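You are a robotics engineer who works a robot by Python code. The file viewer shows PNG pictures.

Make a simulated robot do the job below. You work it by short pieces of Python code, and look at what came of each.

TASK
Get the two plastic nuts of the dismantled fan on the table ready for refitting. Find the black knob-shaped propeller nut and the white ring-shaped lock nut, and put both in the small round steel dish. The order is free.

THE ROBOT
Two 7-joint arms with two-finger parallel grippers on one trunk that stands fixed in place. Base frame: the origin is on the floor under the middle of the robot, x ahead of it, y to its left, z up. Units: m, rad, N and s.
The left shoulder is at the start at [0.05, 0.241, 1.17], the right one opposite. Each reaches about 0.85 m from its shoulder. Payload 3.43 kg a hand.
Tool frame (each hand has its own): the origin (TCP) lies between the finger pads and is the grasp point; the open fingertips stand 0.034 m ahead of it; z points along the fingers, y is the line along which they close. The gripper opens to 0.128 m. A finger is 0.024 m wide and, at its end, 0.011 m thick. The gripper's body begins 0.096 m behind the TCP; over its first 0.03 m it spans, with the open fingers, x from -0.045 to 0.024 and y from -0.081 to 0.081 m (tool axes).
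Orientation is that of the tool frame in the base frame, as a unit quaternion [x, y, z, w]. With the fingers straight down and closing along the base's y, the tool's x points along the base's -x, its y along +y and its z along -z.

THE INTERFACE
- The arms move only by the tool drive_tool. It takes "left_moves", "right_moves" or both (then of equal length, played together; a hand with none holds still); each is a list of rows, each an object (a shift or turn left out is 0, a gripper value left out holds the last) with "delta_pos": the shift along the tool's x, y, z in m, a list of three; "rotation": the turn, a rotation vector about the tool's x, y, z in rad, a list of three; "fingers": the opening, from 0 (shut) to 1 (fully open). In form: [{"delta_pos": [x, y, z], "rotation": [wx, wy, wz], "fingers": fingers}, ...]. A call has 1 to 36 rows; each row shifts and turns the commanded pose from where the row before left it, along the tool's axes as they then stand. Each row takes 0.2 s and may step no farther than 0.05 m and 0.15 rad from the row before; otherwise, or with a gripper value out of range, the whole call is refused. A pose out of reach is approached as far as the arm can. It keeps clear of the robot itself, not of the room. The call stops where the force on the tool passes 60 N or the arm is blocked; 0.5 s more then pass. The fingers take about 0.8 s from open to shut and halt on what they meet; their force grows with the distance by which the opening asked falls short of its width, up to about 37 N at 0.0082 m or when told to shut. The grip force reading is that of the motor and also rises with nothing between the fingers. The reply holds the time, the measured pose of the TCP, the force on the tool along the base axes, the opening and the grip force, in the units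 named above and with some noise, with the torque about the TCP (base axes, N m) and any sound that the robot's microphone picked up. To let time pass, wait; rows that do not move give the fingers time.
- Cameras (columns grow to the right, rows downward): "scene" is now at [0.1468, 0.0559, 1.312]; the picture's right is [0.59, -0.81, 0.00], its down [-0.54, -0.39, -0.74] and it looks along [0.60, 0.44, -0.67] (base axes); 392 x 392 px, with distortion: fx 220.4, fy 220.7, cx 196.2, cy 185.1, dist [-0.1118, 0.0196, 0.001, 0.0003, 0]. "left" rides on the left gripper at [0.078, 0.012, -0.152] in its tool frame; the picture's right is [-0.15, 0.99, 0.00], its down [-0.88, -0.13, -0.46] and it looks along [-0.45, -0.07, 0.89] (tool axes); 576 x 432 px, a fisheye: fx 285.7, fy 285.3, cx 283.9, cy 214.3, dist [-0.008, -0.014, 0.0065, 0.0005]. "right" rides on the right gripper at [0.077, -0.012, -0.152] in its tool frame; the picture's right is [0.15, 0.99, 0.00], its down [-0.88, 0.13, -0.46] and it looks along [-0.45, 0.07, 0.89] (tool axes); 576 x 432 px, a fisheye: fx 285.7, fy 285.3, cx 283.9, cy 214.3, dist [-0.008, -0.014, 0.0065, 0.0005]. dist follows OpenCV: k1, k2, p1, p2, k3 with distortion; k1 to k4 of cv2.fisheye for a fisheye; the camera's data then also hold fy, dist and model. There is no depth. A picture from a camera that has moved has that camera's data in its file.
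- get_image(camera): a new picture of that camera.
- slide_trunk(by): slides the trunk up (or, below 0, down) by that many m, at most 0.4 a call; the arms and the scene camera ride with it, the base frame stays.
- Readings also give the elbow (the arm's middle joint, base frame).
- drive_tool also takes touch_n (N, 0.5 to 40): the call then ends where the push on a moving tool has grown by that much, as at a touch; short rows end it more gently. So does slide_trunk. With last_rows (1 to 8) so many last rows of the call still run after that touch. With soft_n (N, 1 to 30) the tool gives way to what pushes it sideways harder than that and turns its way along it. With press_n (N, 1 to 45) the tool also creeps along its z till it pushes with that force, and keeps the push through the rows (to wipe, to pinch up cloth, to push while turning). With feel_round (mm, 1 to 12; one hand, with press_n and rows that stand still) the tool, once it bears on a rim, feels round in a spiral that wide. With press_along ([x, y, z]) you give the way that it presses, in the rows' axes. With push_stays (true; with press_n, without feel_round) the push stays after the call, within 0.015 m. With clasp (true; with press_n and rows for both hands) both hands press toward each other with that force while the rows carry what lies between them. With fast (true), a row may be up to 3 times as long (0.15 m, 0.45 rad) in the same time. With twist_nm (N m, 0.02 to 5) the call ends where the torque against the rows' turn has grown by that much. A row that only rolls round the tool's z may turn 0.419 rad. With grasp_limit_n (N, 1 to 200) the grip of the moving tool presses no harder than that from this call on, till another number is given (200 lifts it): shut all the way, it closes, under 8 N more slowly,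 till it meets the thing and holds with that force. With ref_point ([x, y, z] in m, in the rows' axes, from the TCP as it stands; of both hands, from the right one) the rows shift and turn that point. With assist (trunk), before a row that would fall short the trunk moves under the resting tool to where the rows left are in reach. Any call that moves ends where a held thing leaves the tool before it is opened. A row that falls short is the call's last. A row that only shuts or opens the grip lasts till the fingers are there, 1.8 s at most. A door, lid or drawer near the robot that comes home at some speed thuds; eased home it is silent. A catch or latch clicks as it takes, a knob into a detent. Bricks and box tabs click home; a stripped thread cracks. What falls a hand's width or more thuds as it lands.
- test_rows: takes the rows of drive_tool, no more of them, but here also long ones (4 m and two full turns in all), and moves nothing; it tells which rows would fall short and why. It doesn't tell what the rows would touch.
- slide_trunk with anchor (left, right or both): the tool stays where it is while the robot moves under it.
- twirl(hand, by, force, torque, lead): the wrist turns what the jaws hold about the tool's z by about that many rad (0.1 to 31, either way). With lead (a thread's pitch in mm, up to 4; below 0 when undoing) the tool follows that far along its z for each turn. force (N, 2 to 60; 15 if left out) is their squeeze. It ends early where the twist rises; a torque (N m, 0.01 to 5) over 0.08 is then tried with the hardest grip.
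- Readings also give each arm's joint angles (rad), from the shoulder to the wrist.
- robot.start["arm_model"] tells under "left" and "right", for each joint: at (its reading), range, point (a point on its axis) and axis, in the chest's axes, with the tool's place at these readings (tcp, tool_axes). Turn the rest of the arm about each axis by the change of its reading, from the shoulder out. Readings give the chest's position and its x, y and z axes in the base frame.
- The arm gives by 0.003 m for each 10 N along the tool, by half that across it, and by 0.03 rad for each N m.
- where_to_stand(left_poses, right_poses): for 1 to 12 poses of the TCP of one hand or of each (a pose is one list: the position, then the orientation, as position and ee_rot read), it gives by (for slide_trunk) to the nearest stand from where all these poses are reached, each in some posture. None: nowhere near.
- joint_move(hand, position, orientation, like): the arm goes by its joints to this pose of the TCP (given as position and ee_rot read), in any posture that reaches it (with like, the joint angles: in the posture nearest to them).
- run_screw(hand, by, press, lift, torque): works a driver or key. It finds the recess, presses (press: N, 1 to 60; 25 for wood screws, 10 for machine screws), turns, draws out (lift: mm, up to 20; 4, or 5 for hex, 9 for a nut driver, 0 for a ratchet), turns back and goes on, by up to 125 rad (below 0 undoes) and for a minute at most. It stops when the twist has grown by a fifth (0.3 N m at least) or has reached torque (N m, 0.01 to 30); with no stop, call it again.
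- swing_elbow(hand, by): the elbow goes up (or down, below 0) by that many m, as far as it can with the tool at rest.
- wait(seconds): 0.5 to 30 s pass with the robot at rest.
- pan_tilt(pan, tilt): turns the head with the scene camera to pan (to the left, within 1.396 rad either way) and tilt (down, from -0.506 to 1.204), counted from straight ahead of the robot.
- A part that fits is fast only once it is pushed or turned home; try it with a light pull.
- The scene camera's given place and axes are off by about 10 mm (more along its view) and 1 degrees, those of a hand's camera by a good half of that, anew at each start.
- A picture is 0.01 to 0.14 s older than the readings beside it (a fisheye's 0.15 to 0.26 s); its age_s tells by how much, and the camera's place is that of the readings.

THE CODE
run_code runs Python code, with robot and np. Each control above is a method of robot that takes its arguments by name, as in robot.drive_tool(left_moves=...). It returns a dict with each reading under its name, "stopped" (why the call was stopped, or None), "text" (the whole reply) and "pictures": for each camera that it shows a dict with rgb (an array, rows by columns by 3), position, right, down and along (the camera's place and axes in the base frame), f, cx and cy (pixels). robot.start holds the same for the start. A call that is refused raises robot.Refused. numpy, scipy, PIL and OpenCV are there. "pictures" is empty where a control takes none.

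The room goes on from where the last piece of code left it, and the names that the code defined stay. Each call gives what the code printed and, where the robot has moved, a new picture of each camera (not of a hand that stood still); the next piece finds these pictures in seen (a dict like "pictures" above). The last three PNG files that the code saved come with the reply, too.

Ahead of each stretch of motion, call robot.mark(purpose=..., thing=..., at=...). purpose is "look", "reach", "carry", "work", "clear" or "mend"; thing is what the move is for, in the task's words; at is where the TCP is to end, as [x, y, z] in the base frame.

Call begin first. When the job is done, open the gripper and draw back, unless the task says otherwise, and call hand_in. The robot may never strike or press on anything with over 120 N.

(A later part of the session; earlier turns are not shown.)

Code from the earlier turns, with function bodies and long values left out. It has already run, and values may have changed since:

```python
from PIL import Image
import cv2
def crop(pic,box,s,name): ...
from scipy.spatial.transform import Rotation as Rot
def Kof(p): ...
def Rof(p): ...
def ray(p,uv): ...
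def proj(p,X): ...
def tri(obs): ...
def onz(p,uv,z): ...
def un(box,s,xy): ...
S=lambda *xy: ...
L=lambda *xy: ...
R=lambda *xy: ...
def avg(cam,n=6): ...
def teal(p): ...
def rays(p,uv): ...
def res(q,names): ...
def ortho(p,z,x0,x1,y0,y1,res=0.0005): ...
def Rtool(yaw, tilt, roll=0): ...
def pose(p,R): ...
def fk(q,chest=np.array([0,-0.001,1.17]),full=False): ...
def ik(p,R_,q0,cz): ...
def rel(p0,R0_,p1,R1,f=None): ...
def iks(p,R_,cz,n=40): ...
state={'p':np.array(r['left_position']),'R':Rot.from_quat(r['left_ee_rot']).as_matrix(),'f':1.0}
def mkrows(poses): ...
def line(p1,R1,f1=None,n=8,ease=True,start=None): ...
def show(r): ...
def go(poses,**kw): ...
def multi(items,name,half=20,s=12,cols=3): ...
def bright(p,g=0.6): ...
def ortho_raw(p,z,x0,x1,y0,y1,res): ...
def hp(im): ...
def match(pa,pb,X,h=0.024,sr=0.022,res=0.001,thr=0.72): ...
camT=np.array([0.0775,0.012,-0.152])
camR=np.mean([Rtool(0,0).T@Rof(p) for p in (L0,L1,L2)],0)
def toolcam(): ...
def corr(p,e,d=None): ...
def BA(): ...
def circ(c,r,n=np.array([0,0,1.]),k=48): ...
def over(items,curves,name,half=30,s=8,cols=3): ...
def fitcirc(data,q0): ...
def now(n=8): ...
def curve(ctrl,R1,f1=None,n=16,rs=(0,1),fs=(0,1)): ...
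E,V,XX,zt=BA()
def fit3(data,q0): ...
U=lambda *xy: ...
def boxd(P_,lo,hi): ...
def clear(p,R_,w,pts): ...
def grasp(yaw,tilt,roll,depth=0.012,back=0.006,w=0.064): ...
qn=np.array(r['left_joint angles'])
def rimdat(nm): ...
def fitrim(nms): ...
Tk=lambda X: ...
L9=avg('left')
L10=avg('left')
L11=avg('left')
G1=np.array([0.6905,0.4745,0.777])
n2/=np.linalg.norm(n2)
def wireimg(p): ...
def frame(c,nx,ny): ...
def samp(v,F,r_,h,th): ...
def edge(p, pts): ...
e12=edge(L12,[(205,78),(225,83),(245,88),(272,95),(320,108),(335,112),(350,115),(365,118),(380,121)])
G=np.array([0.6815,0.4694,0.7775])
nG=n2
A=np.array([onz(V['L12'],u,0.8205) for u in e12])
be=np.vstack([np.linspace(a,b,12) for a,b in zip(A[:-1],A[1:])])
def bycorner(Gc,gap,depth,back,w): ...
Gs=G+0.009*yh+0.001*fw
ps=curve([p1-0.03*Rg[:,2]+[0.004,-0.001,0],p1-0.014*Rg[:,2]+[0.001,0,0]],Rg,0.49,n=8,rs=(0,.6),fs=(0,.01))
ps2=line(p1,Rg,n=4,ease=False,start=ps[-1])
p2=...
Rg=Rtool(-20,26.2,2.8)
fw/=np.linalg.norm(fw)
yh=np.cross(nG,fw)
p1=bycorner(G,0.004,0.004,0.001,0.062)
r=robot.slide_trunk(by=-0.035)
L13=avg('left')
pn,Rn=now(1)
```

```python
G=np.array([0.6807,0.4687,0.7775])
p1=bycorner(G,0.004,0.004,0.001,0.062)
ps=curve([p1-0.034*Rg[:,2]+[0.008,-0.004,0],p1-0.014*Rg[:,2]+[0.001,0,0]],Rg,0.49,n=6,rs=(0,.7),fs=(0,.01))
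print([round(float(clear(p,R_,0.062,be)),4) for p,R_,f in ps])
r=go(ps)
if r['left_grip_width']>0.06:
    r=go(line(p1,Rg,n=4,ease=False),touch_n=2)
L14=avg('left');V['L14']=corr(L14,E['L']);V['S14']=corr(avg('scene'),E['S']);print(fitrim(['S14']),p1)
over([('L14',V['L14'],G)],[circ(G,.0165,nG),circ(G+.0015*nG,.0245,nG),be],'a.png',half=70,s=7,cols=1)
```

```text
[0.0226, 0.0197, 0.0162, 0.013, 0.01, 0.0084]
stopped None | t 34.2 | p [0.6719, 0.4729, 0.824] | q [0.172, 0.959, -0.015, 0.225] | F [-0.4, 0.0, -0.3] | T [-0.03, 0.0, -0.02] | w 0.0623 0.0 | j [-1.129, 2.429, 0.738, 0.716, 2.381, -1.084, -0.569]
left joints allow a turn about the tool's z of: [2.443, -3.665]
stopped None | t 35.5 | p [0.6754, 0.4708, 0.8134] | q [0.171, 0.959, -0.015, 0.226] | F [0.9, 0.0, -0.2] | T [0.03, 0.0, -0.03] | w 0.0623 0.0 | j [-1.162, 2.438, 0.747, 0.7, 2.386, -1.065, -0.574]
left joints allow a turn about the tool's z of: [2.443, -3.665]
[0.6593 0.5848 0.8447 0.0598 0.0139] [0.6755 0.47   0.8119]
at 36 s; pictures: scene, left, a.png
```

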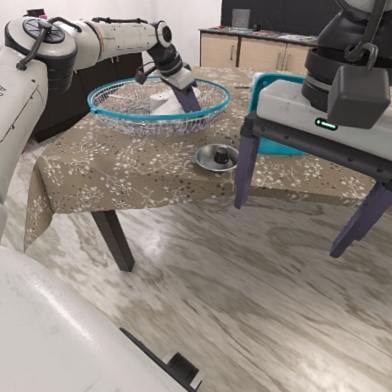

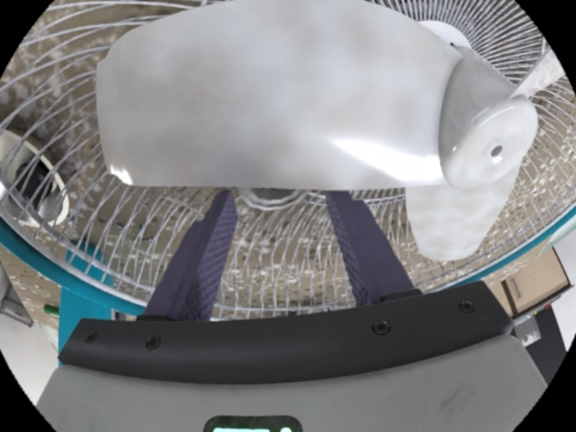

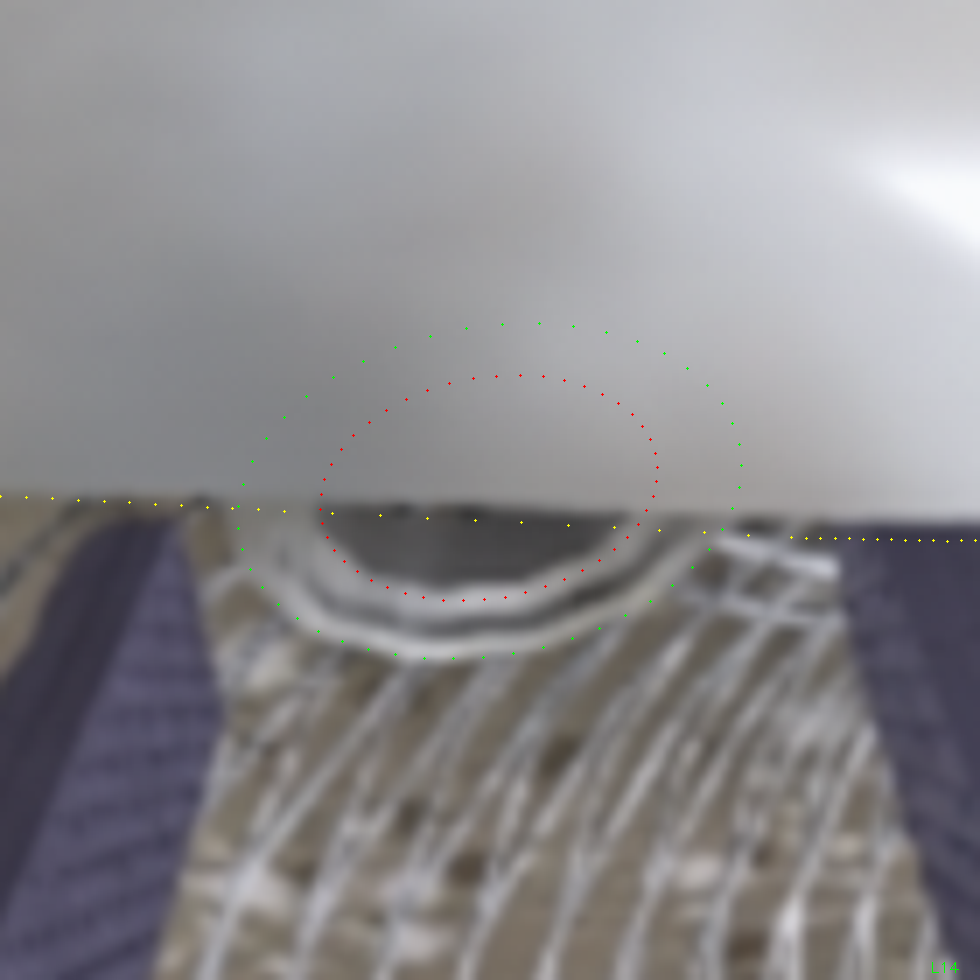

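```python
p2=bycorner(G+0.008*yh+0.0005*fw,0.0,0.0105,0.001,0.056)+[0,0,-0.002];d=p2-p1;print(p2,d)
dh_=np.array([d[0],d[1],0]);dz_=np.array([0,0,d[2]])
ps=[(p1+a*dh_+b*dz_,Rg,f) for a,b,f in [(0.1,0.2,.49),(0.25,0.42,.49),(0.45,0.58,.435),(0.65,0.74,.435),(0.85,0.88,.435),(1,1,.435)]]
r=go(ps,touch_n=4)
L15=avg('left');V['L15']=corr(L15,E['L']);V['S15']=corr(avg('scene'),E['S']);print(fitrim(['S15']))
Gs=G+0.008*yh+0.0005*fw
over([('L15',V['L15'],Gs)],[circ(Gs,.0165,nG),circ(Gs+.0015*nG,.0245,nG),be],'a.png',half=70,s=7,cols=1)
Image.fromarray(np.vstack([cv2.resize(p['rgb'][170:230,215:350],None,fx=7,fy=7,interpolation=cv2.INTER_CUBIC) for p in (L10,L14,L15)])).save('b.png')
```

```text
[0.6786 0.4783 0.8028] [ 0.0031  0.0082 -0.0091]
stopped None | t 37.2 | p [0.6792, 0.4793, 0.802] | q [0.174, 0.958, -0.017, 0.227] | F [-0.3, -0.1, 0.0] | T [0.05, 0.01, 0.04] | w 0.0554 0.5 | j [-1.164, 2.506, 0.522, 0.621, 2.663, -1.042, -0.7]
left joints allow a turn about the tool's z of: [2.269, -3.665]
[ 0.6607  0.5831  0.8448  0.0634 -0.0129]
at 38 s; pictures: scene, left, a.png, b.png
```

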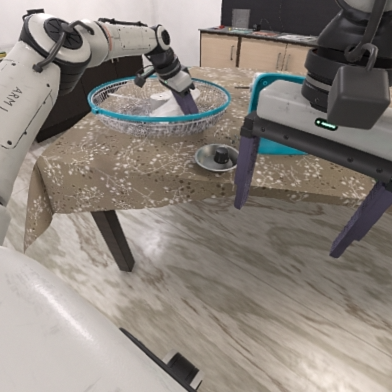

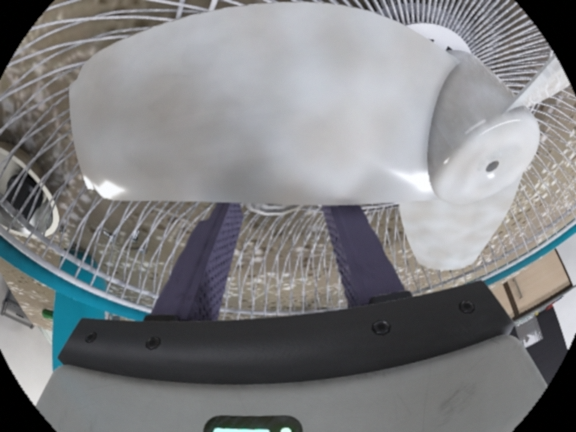

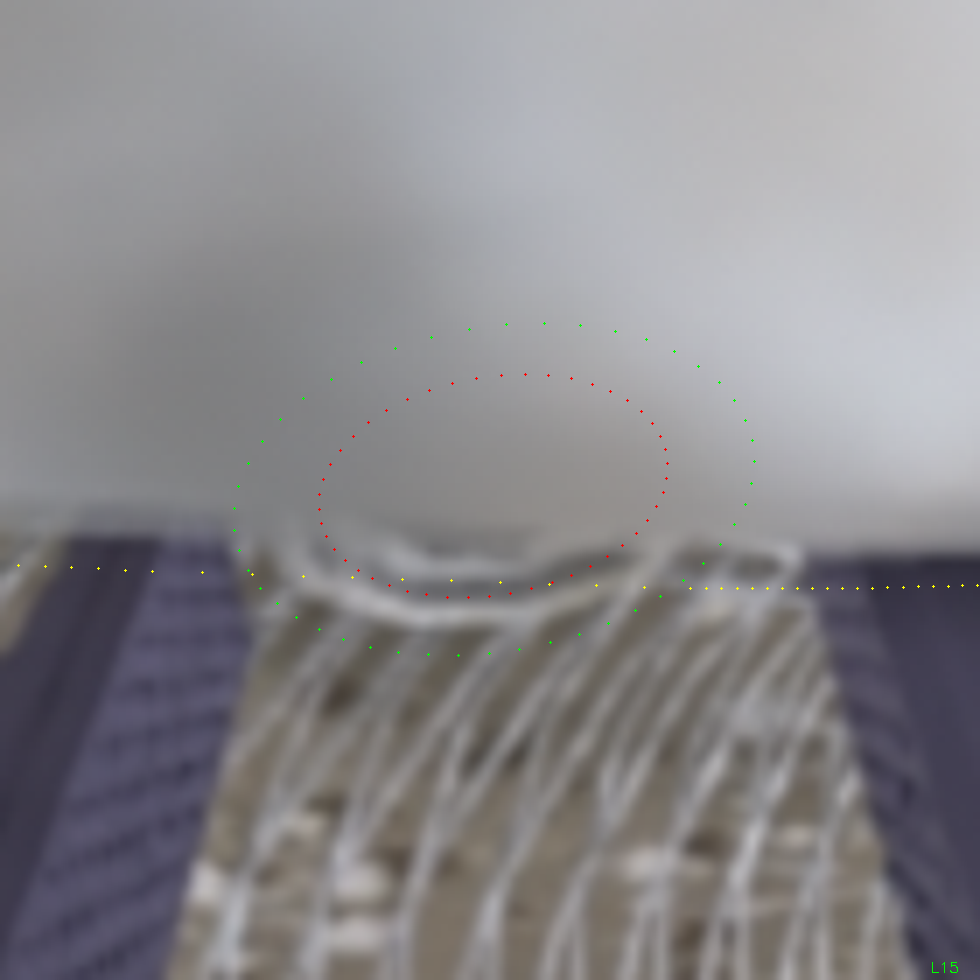

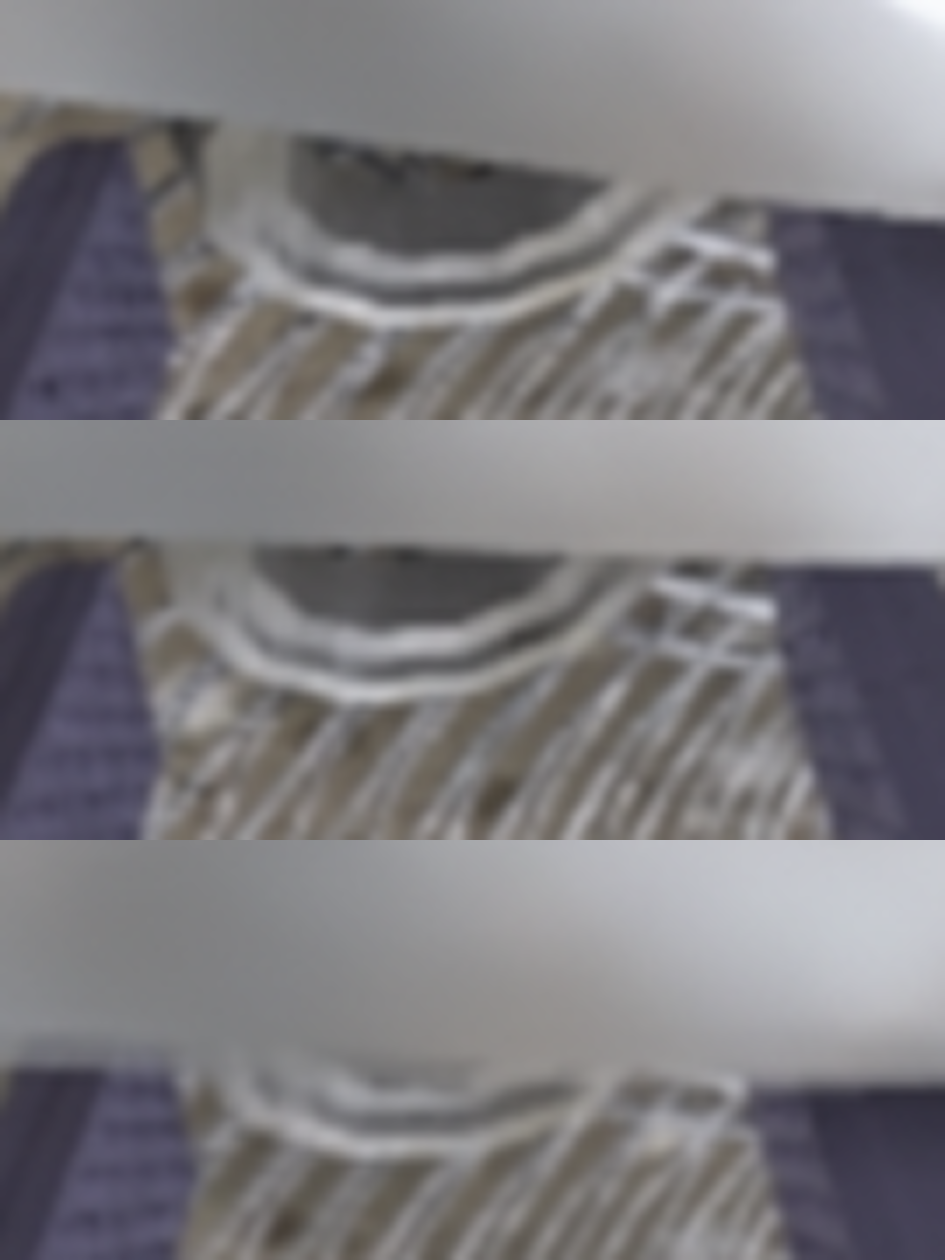

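```python
def report(v,uv,nrm,cen):
    p=views_raw[v];R_=Rof(p)@camR.T;R_=Rot.from_matrix(R_).as_matrix();tcp=p['position']-R_@camT
    n=np.array([*nrm,1.]);n/=np.linalg.norm(n);f_=np.cross(R_[:,1],n);f_/=np.linalg.norm(f_)
    o,d=ray(V[v],uv);c=np.array([*cen,0.8448])-0.068*n;X=o+d*((c-o)@n)/(d@n);C_=X-0.0163*f_
    lc=[tcp+R_@np.array([.012,s*.026,.034]) for s in(-1,1)]
    print(v,'ring',C_,'tcp',tcp,'back',[round(float((C_-l)@f_),4) for l in lc],'depth',[round(float((C_-l)@n),4) for l in lc])
views_raw={'L9':L9,'L10':L10,'L11':L11,'L14':L14,'L15':L15}
report('L9',(277,203.5),(.0557,.0263),(.660,.5865))
report('L10',(275,206.2),(.060,.014),(.660,.586))
report('L11',(274,207.6),(.063,.016),(.660,.586))
report('L14',(271,200),(.062,.016),(.660,.586))
report('L15',(273,205.5),(.063,-.011),(.660,.584))
for v in views_raw:print(v,views_raw[v]['position'],views_raw[v]['along'])
for v,Gx in (('L10',np.array([0.6896,0.4756,0.783])),('L11',G1),('L15',Gs)):print(proj(V[v],Gx),proj(V[v],circ(Gx,.0164,n2))[:,1].max())
```

```text
L9 ring [0.6906 0.4689 0.7781] tcp [0.6819 0.4736 0.8112] back [0.0047, 0.0047] depth [0.0039, 0.0016]
L10 ring [0.6914 0.4697 0.7764] tcp [0.6825 0.4763 0.8077] back [0.0052, 0.0052] depth [0.0054, 0.0038]
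L11 ring [0.6925 0.4683 0.7765] tcp [0.6825 0.4761 0.8076] back [0.0064, 0.0064] depth [0.0057, 0.004]
L14 ring [0.6769 0.4643 0.7776] tcp [0.6743 0.4706 0.8117] back [0.0004, 0.0004] depth [0.0036, -0.0008]
L15 ring [0.68   0.4725 0.7742] tcp [0.6776 0.4778 0.8022] back [-0.0006, -0.0006] depth [0.0092, 0.0061]
L9 [0.5491 0.5129 0.9116] [ 0.7759 -0.2257 -0.5892]
L10 [0.55   0.516  0.9083] [ 0.7743 -0.2281 -0.5902]
L11 [0.5501 0.5158 0.9083] [ 0.7739 -0.2283 -0.5907]
L14 [0.5483 0.5228 0.915 ] [ 0.7366 -0.3009 -0.6057]
L15 [0.5518 0.5314 0.905 ] [ 0.7356 -0.3092 -0.6026]
[[279.2735 196.1345]] 210.32251364015642
[[277.9637 190.589 ]] 204.81765685676243
[[277.1793 195.9584]] 210.7695771291833
at 38 s; pictures: none, as the robot has not moved
```

```python
r=go([(state['p'],state['R'],0.0)],grasp_limit_n=14)
L16=avg('left');V['L16']=corr(L16,E['L']);V['S16']=corr(avg('scene'),E['S']);print(fitrim(['S16']))
Image.fromarray(np.vstack([cv2.resize(p['rgb'][180:230,215:350],None,fx=8,fy=8,interpolation=cv2.INTER_CUBIC) for p in (L15,L16)])).save('b.png')
```

```text
stopped None | t 39.6 | p [0.6793, 0.4793, 0.8023] | q [0.174, 0.958, -0.017, 0.227] | F [0.5, -0.3, -0.3] | T [0.02, -0.02, 0.0] | w 0.0525 11.6 | j [-1.164, 2.506, 0.522, 0.621, 2.662, -1.04, -0.698]
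left joints allow a turn about the tool's z of: [2.269, -3.665]
[ 0.6602  0.5828  0.8448  0.0655 -0.0125]
at 40 s; pictures: scene, left, b.png
```

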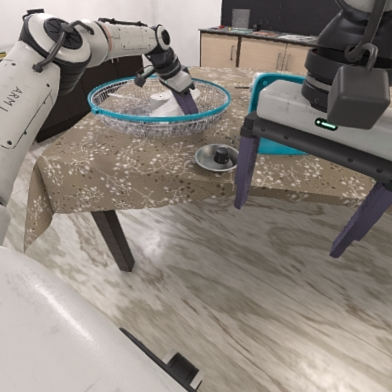

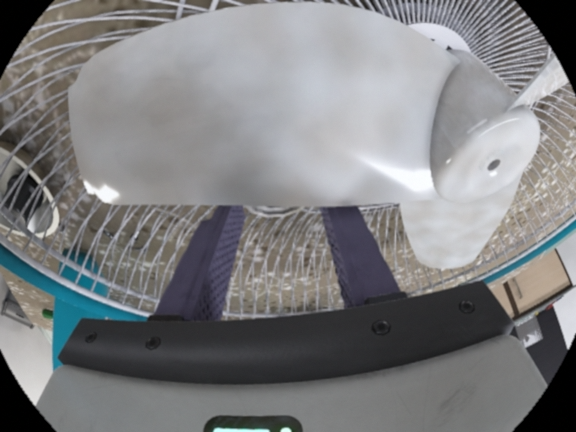

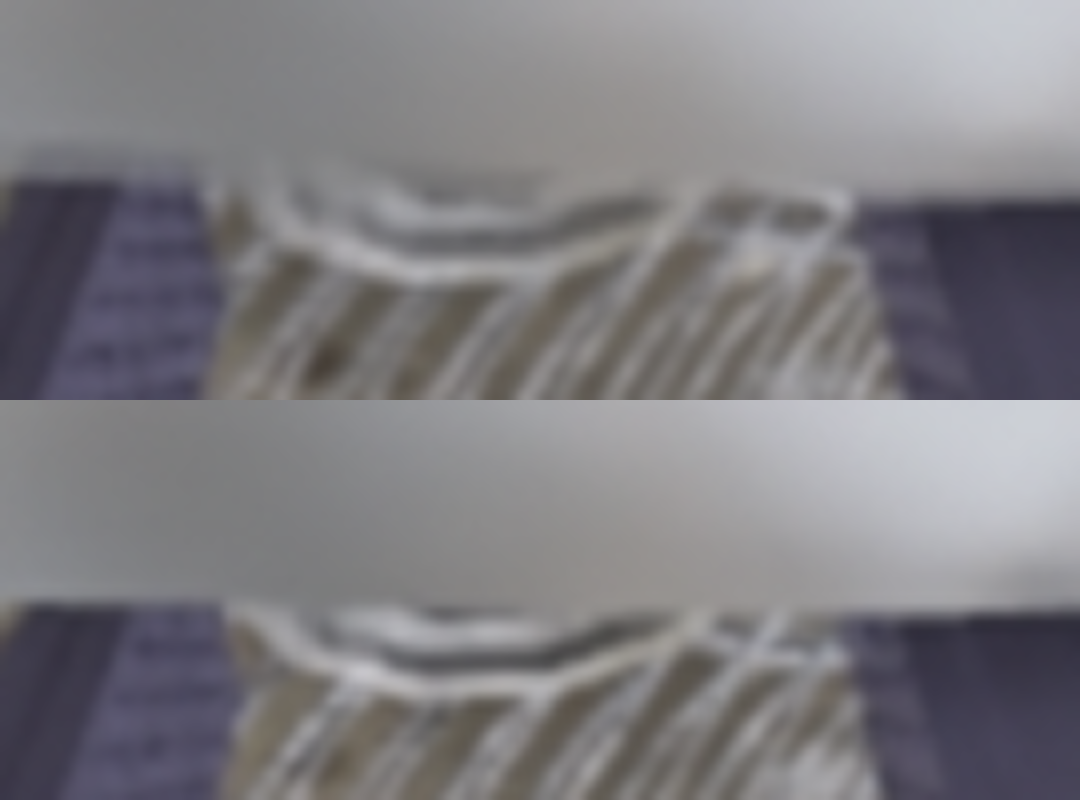

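```python
robot.mark(purpose='carry',thing='white ring-shaped lock nut',at=[0.53,0.289,0.80])
s0=state['p'].copy()
ps=curve([s0+[0,-0.003,0.025],s0+[-0.003,-0.018,0.082]],Rg,n=10)
r=go(ps)
L17=avg('left');V['L17']=corr(L17,E['L']);S17=avg('scene');V['S17']=corr(S17,E['S']);print(fitrim(['S17']))
Rm=Rot.from_quat(r['left_ee_rot']).as_matrix();pm=np.array(r['left_position'])
Gc=pm+Rm@np.array([0.008,0,0.03])
multi([('L17',V['L17'],Gc)],'a.png',half=55,s=9,cols=1)
multi([('S17',V['S17'],Gc)],'b.png',half=20,s=20,cols=1)
```

```text
stopped None | t 41.9 | p [0.6763, 0.4603, 0.8837] | q [0.174, 0.958, -0.016, 0.226] | F [0.7, 0.2, 0.2] | T [0.02, 0.0, -0.02] | w 0.0525 11.2 | j [-1.073, 2.522, 0.71, 0.571, 2.445, -1.223, -0.592]
left joints allow a turn about the tool's z of: [2.443, -3.491]
[ 0.659   0.5826  0.8447  0.0688 -0.0124]
at 42 s; pictures: scene, left, a.png, b.png
```

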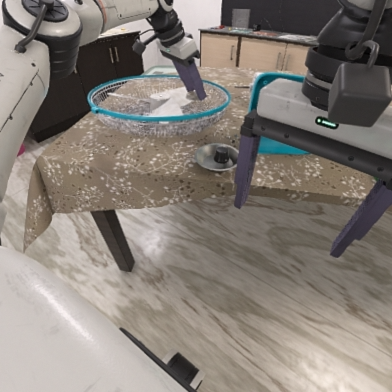

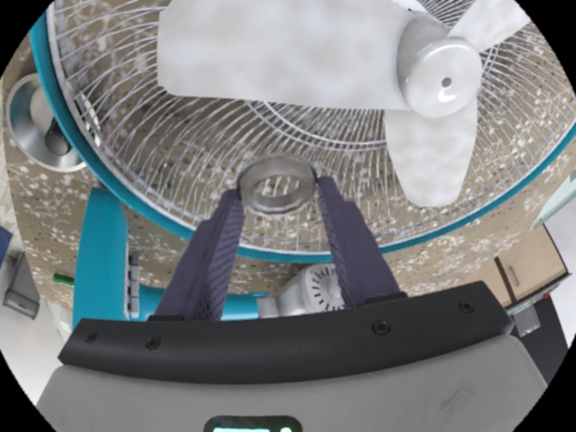

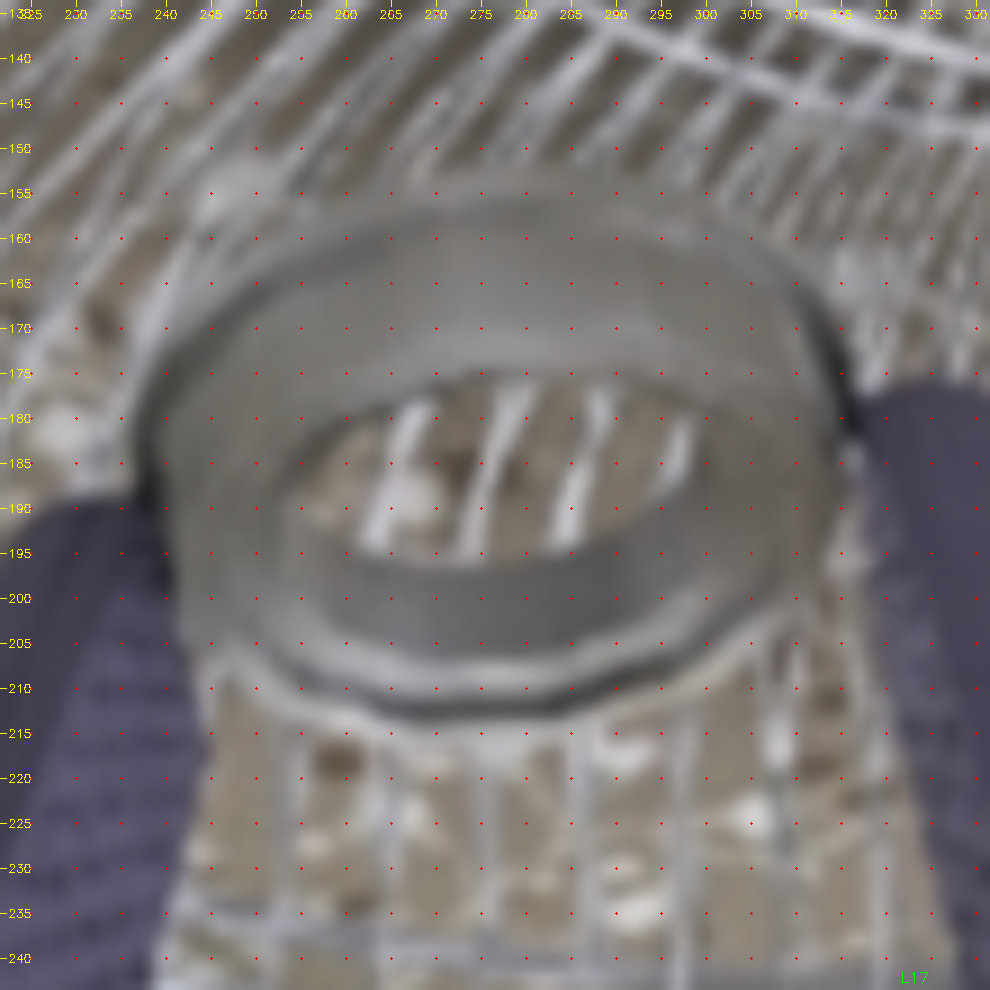

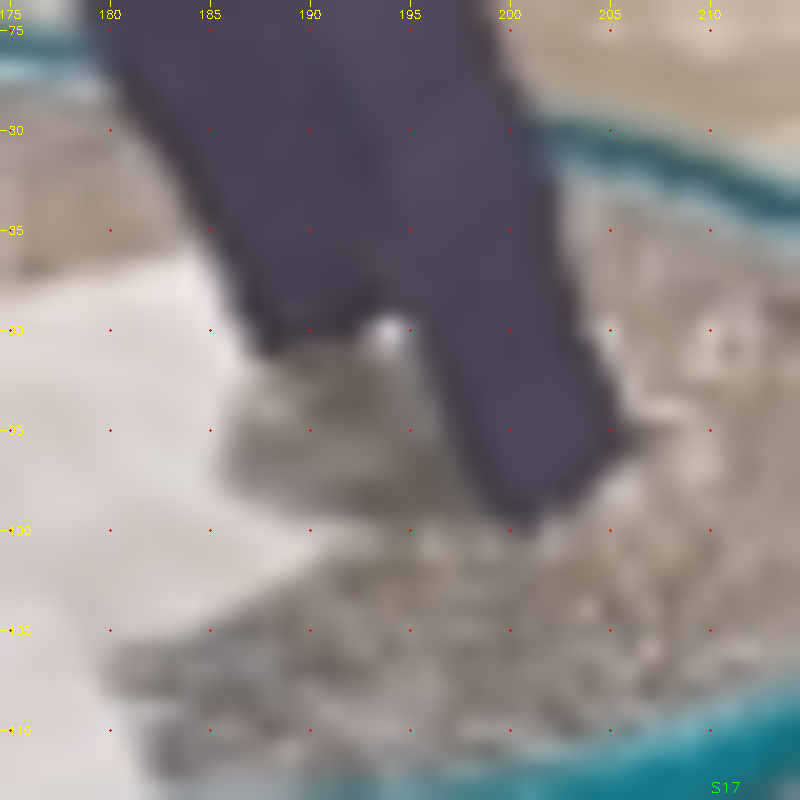

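```python
crop(L17,(0,0,576,360),3,'a.png')
ims=[ortho(V[v],0.76,0.35,1.35,-0.5,1.15,0.002) for v in ['S0','R0','L17','L12']]
Image.fromarray(np.vstack([np.hstack(ims[:2]),np.hstack(ims[2:])])).save('b.png')
crop(S17,(60,40,392,200),5,'c.png')
```

```text
at 42 s; pictures: a.png, b.png, c.png
```

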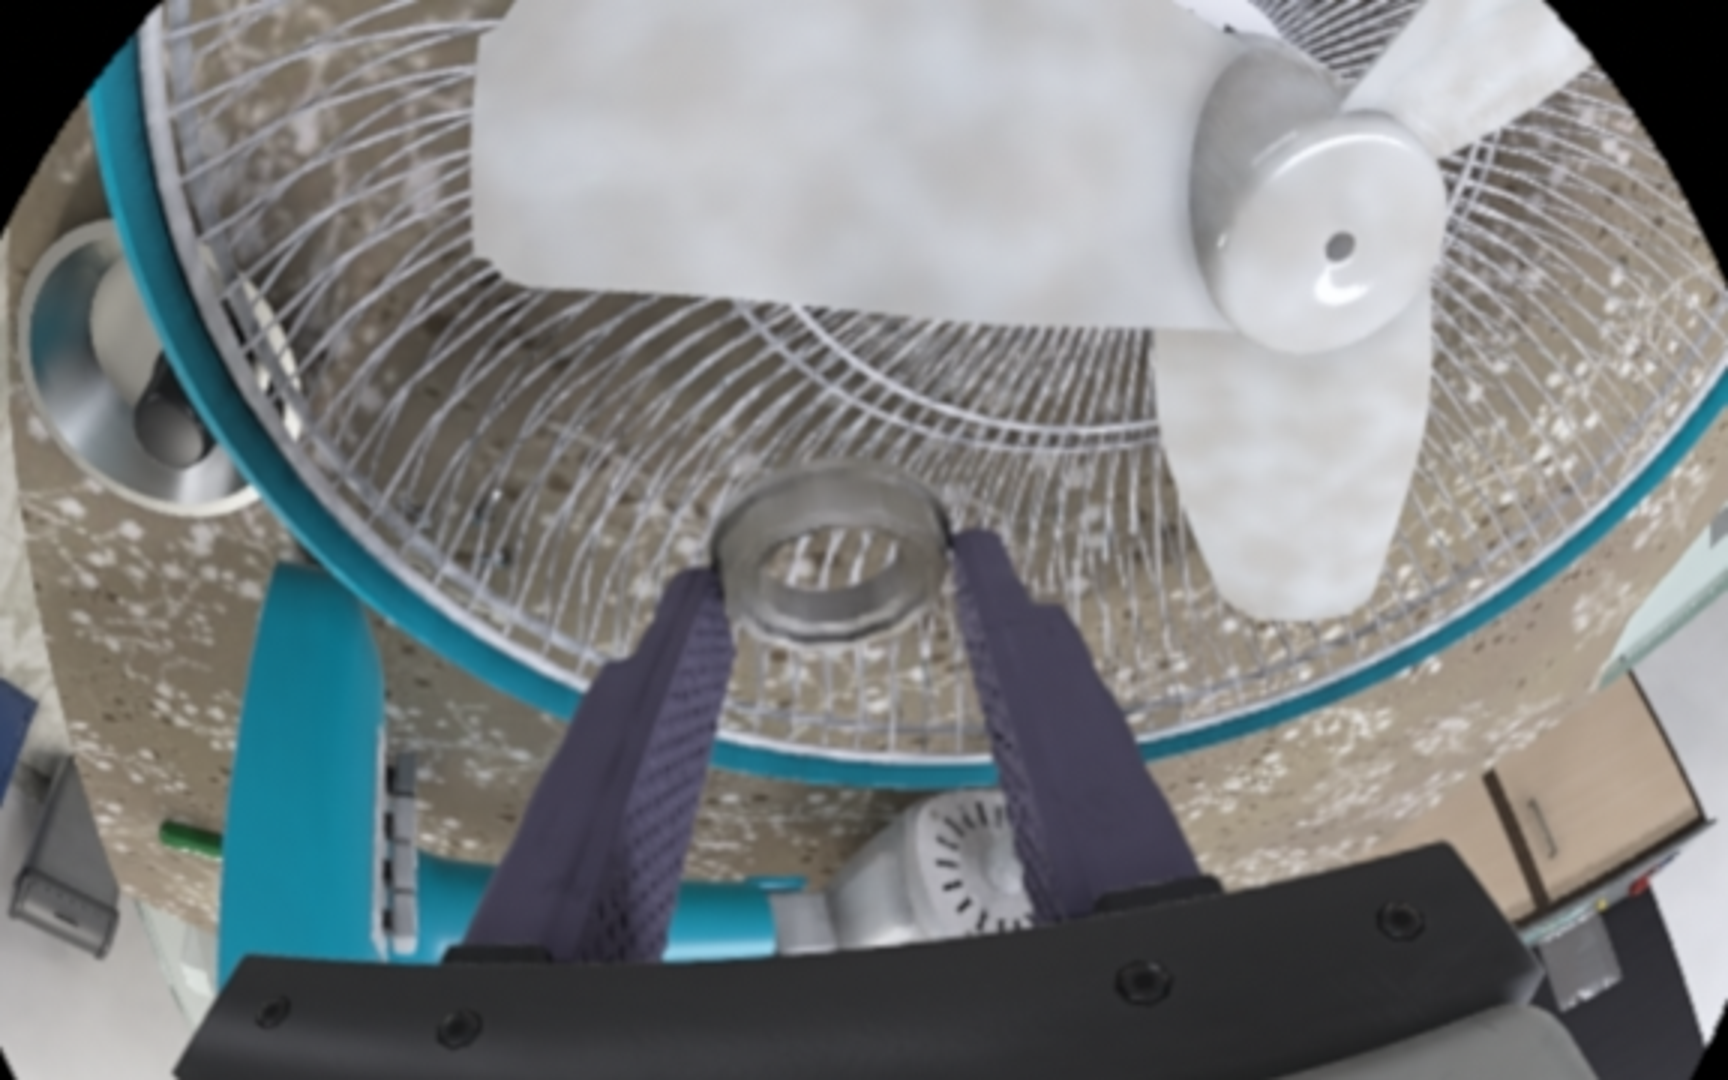

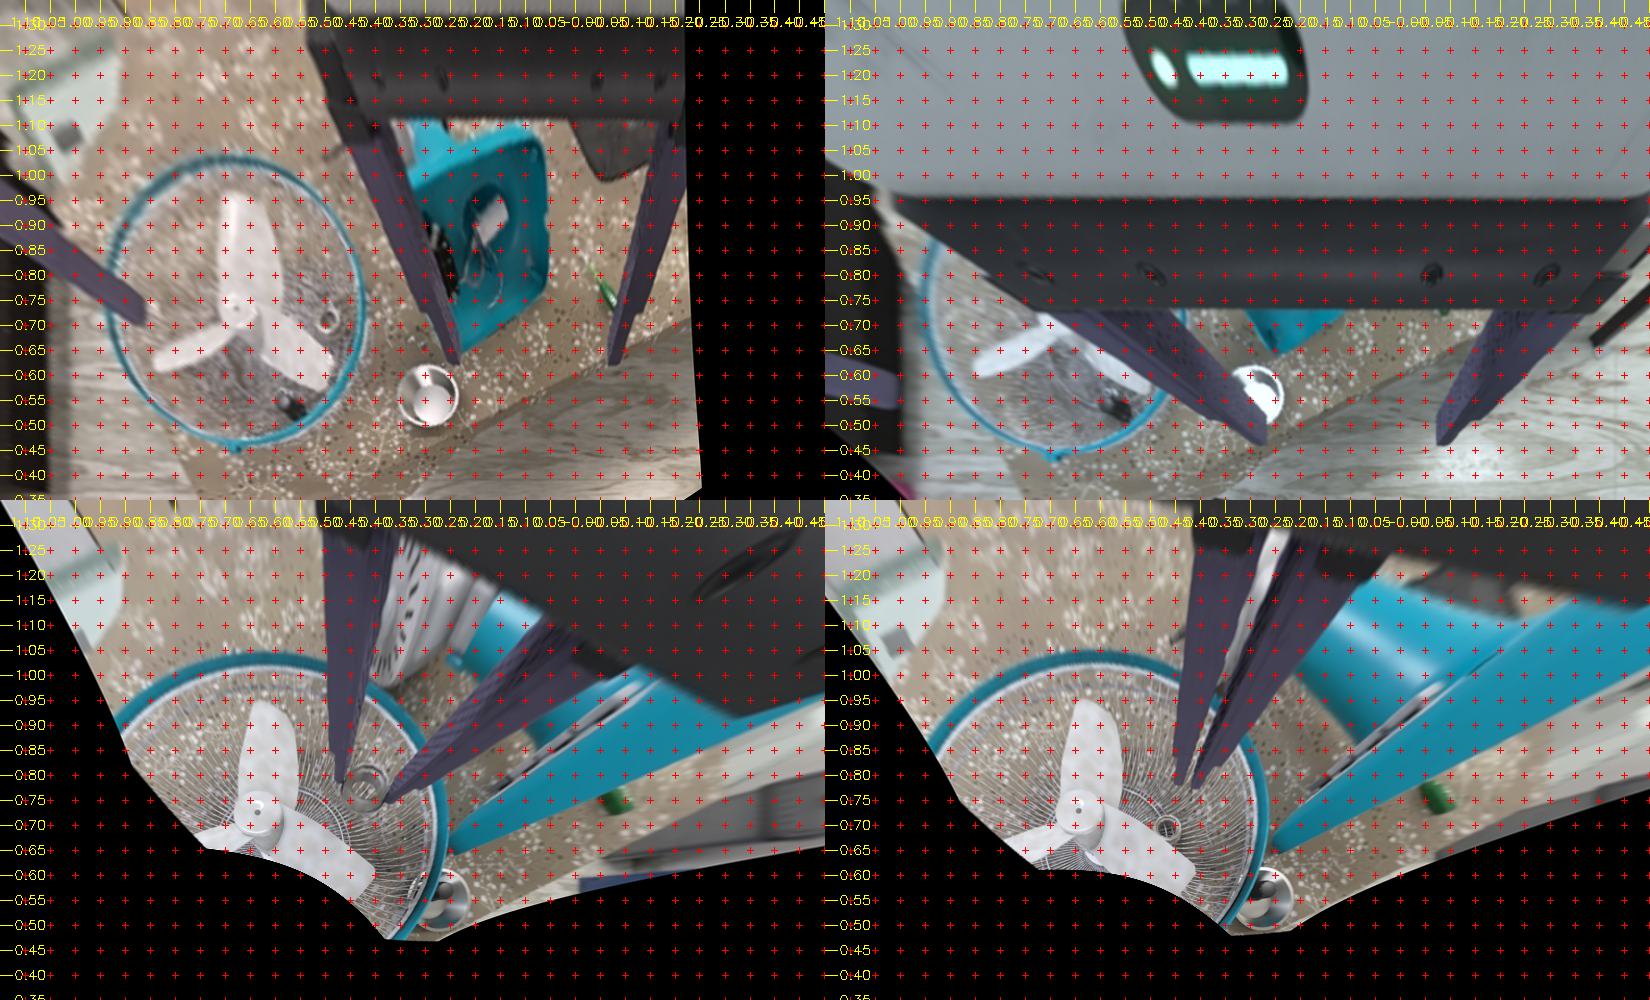

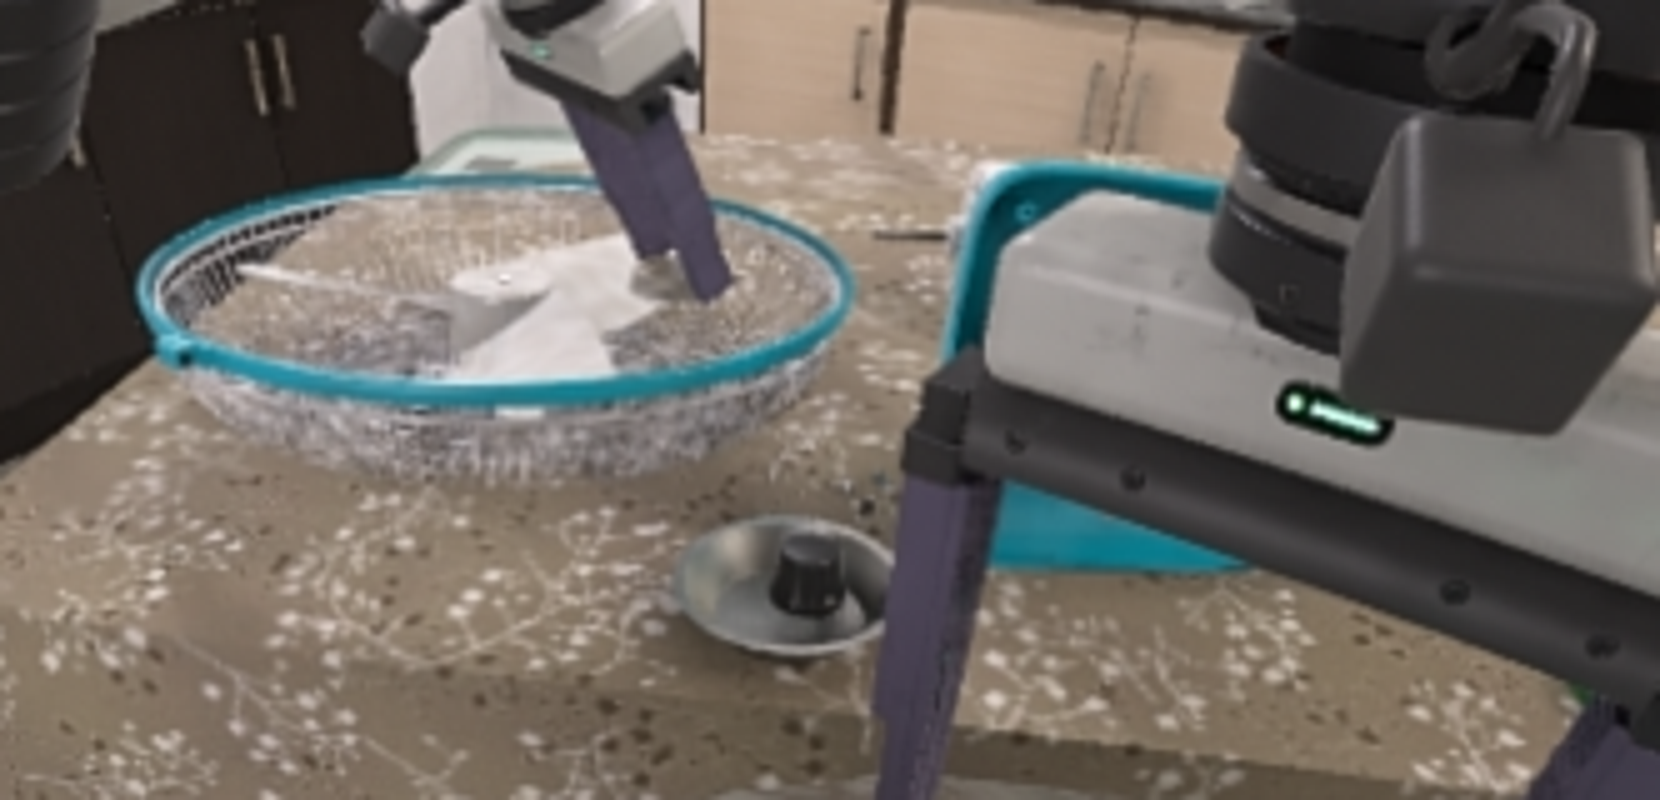

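```python
ims=[ortho(V[v],0.768,0.47,0.85,0.40,0.78,0.0008) for v in ['L0','L2','L4','L6','L12','S0']]
Image.fromarray(np.vstack([np.hstack(ims[:3]),np.hstack(ims[3:])])).save('a.png')
multi([(v,V[v],[0.625,0.595,0.768]) for v in ['L1','L2','L3','L8','L12','L16']],'b.png',half=35,s=7)
multi([('L17',V['L17'],[1.0,0.42,0.82]),('L16',V['L16'],[1.0,0.42,0.82]),('L8',V['L8'],[1.0,0.42,0.82]),('S1',V['S1'],[1.0,0.42,0.82])],'c.png',half=45,s=7,cols=2)
```

```text
at 42 s; pictures: a.png, b.png, c.png
```

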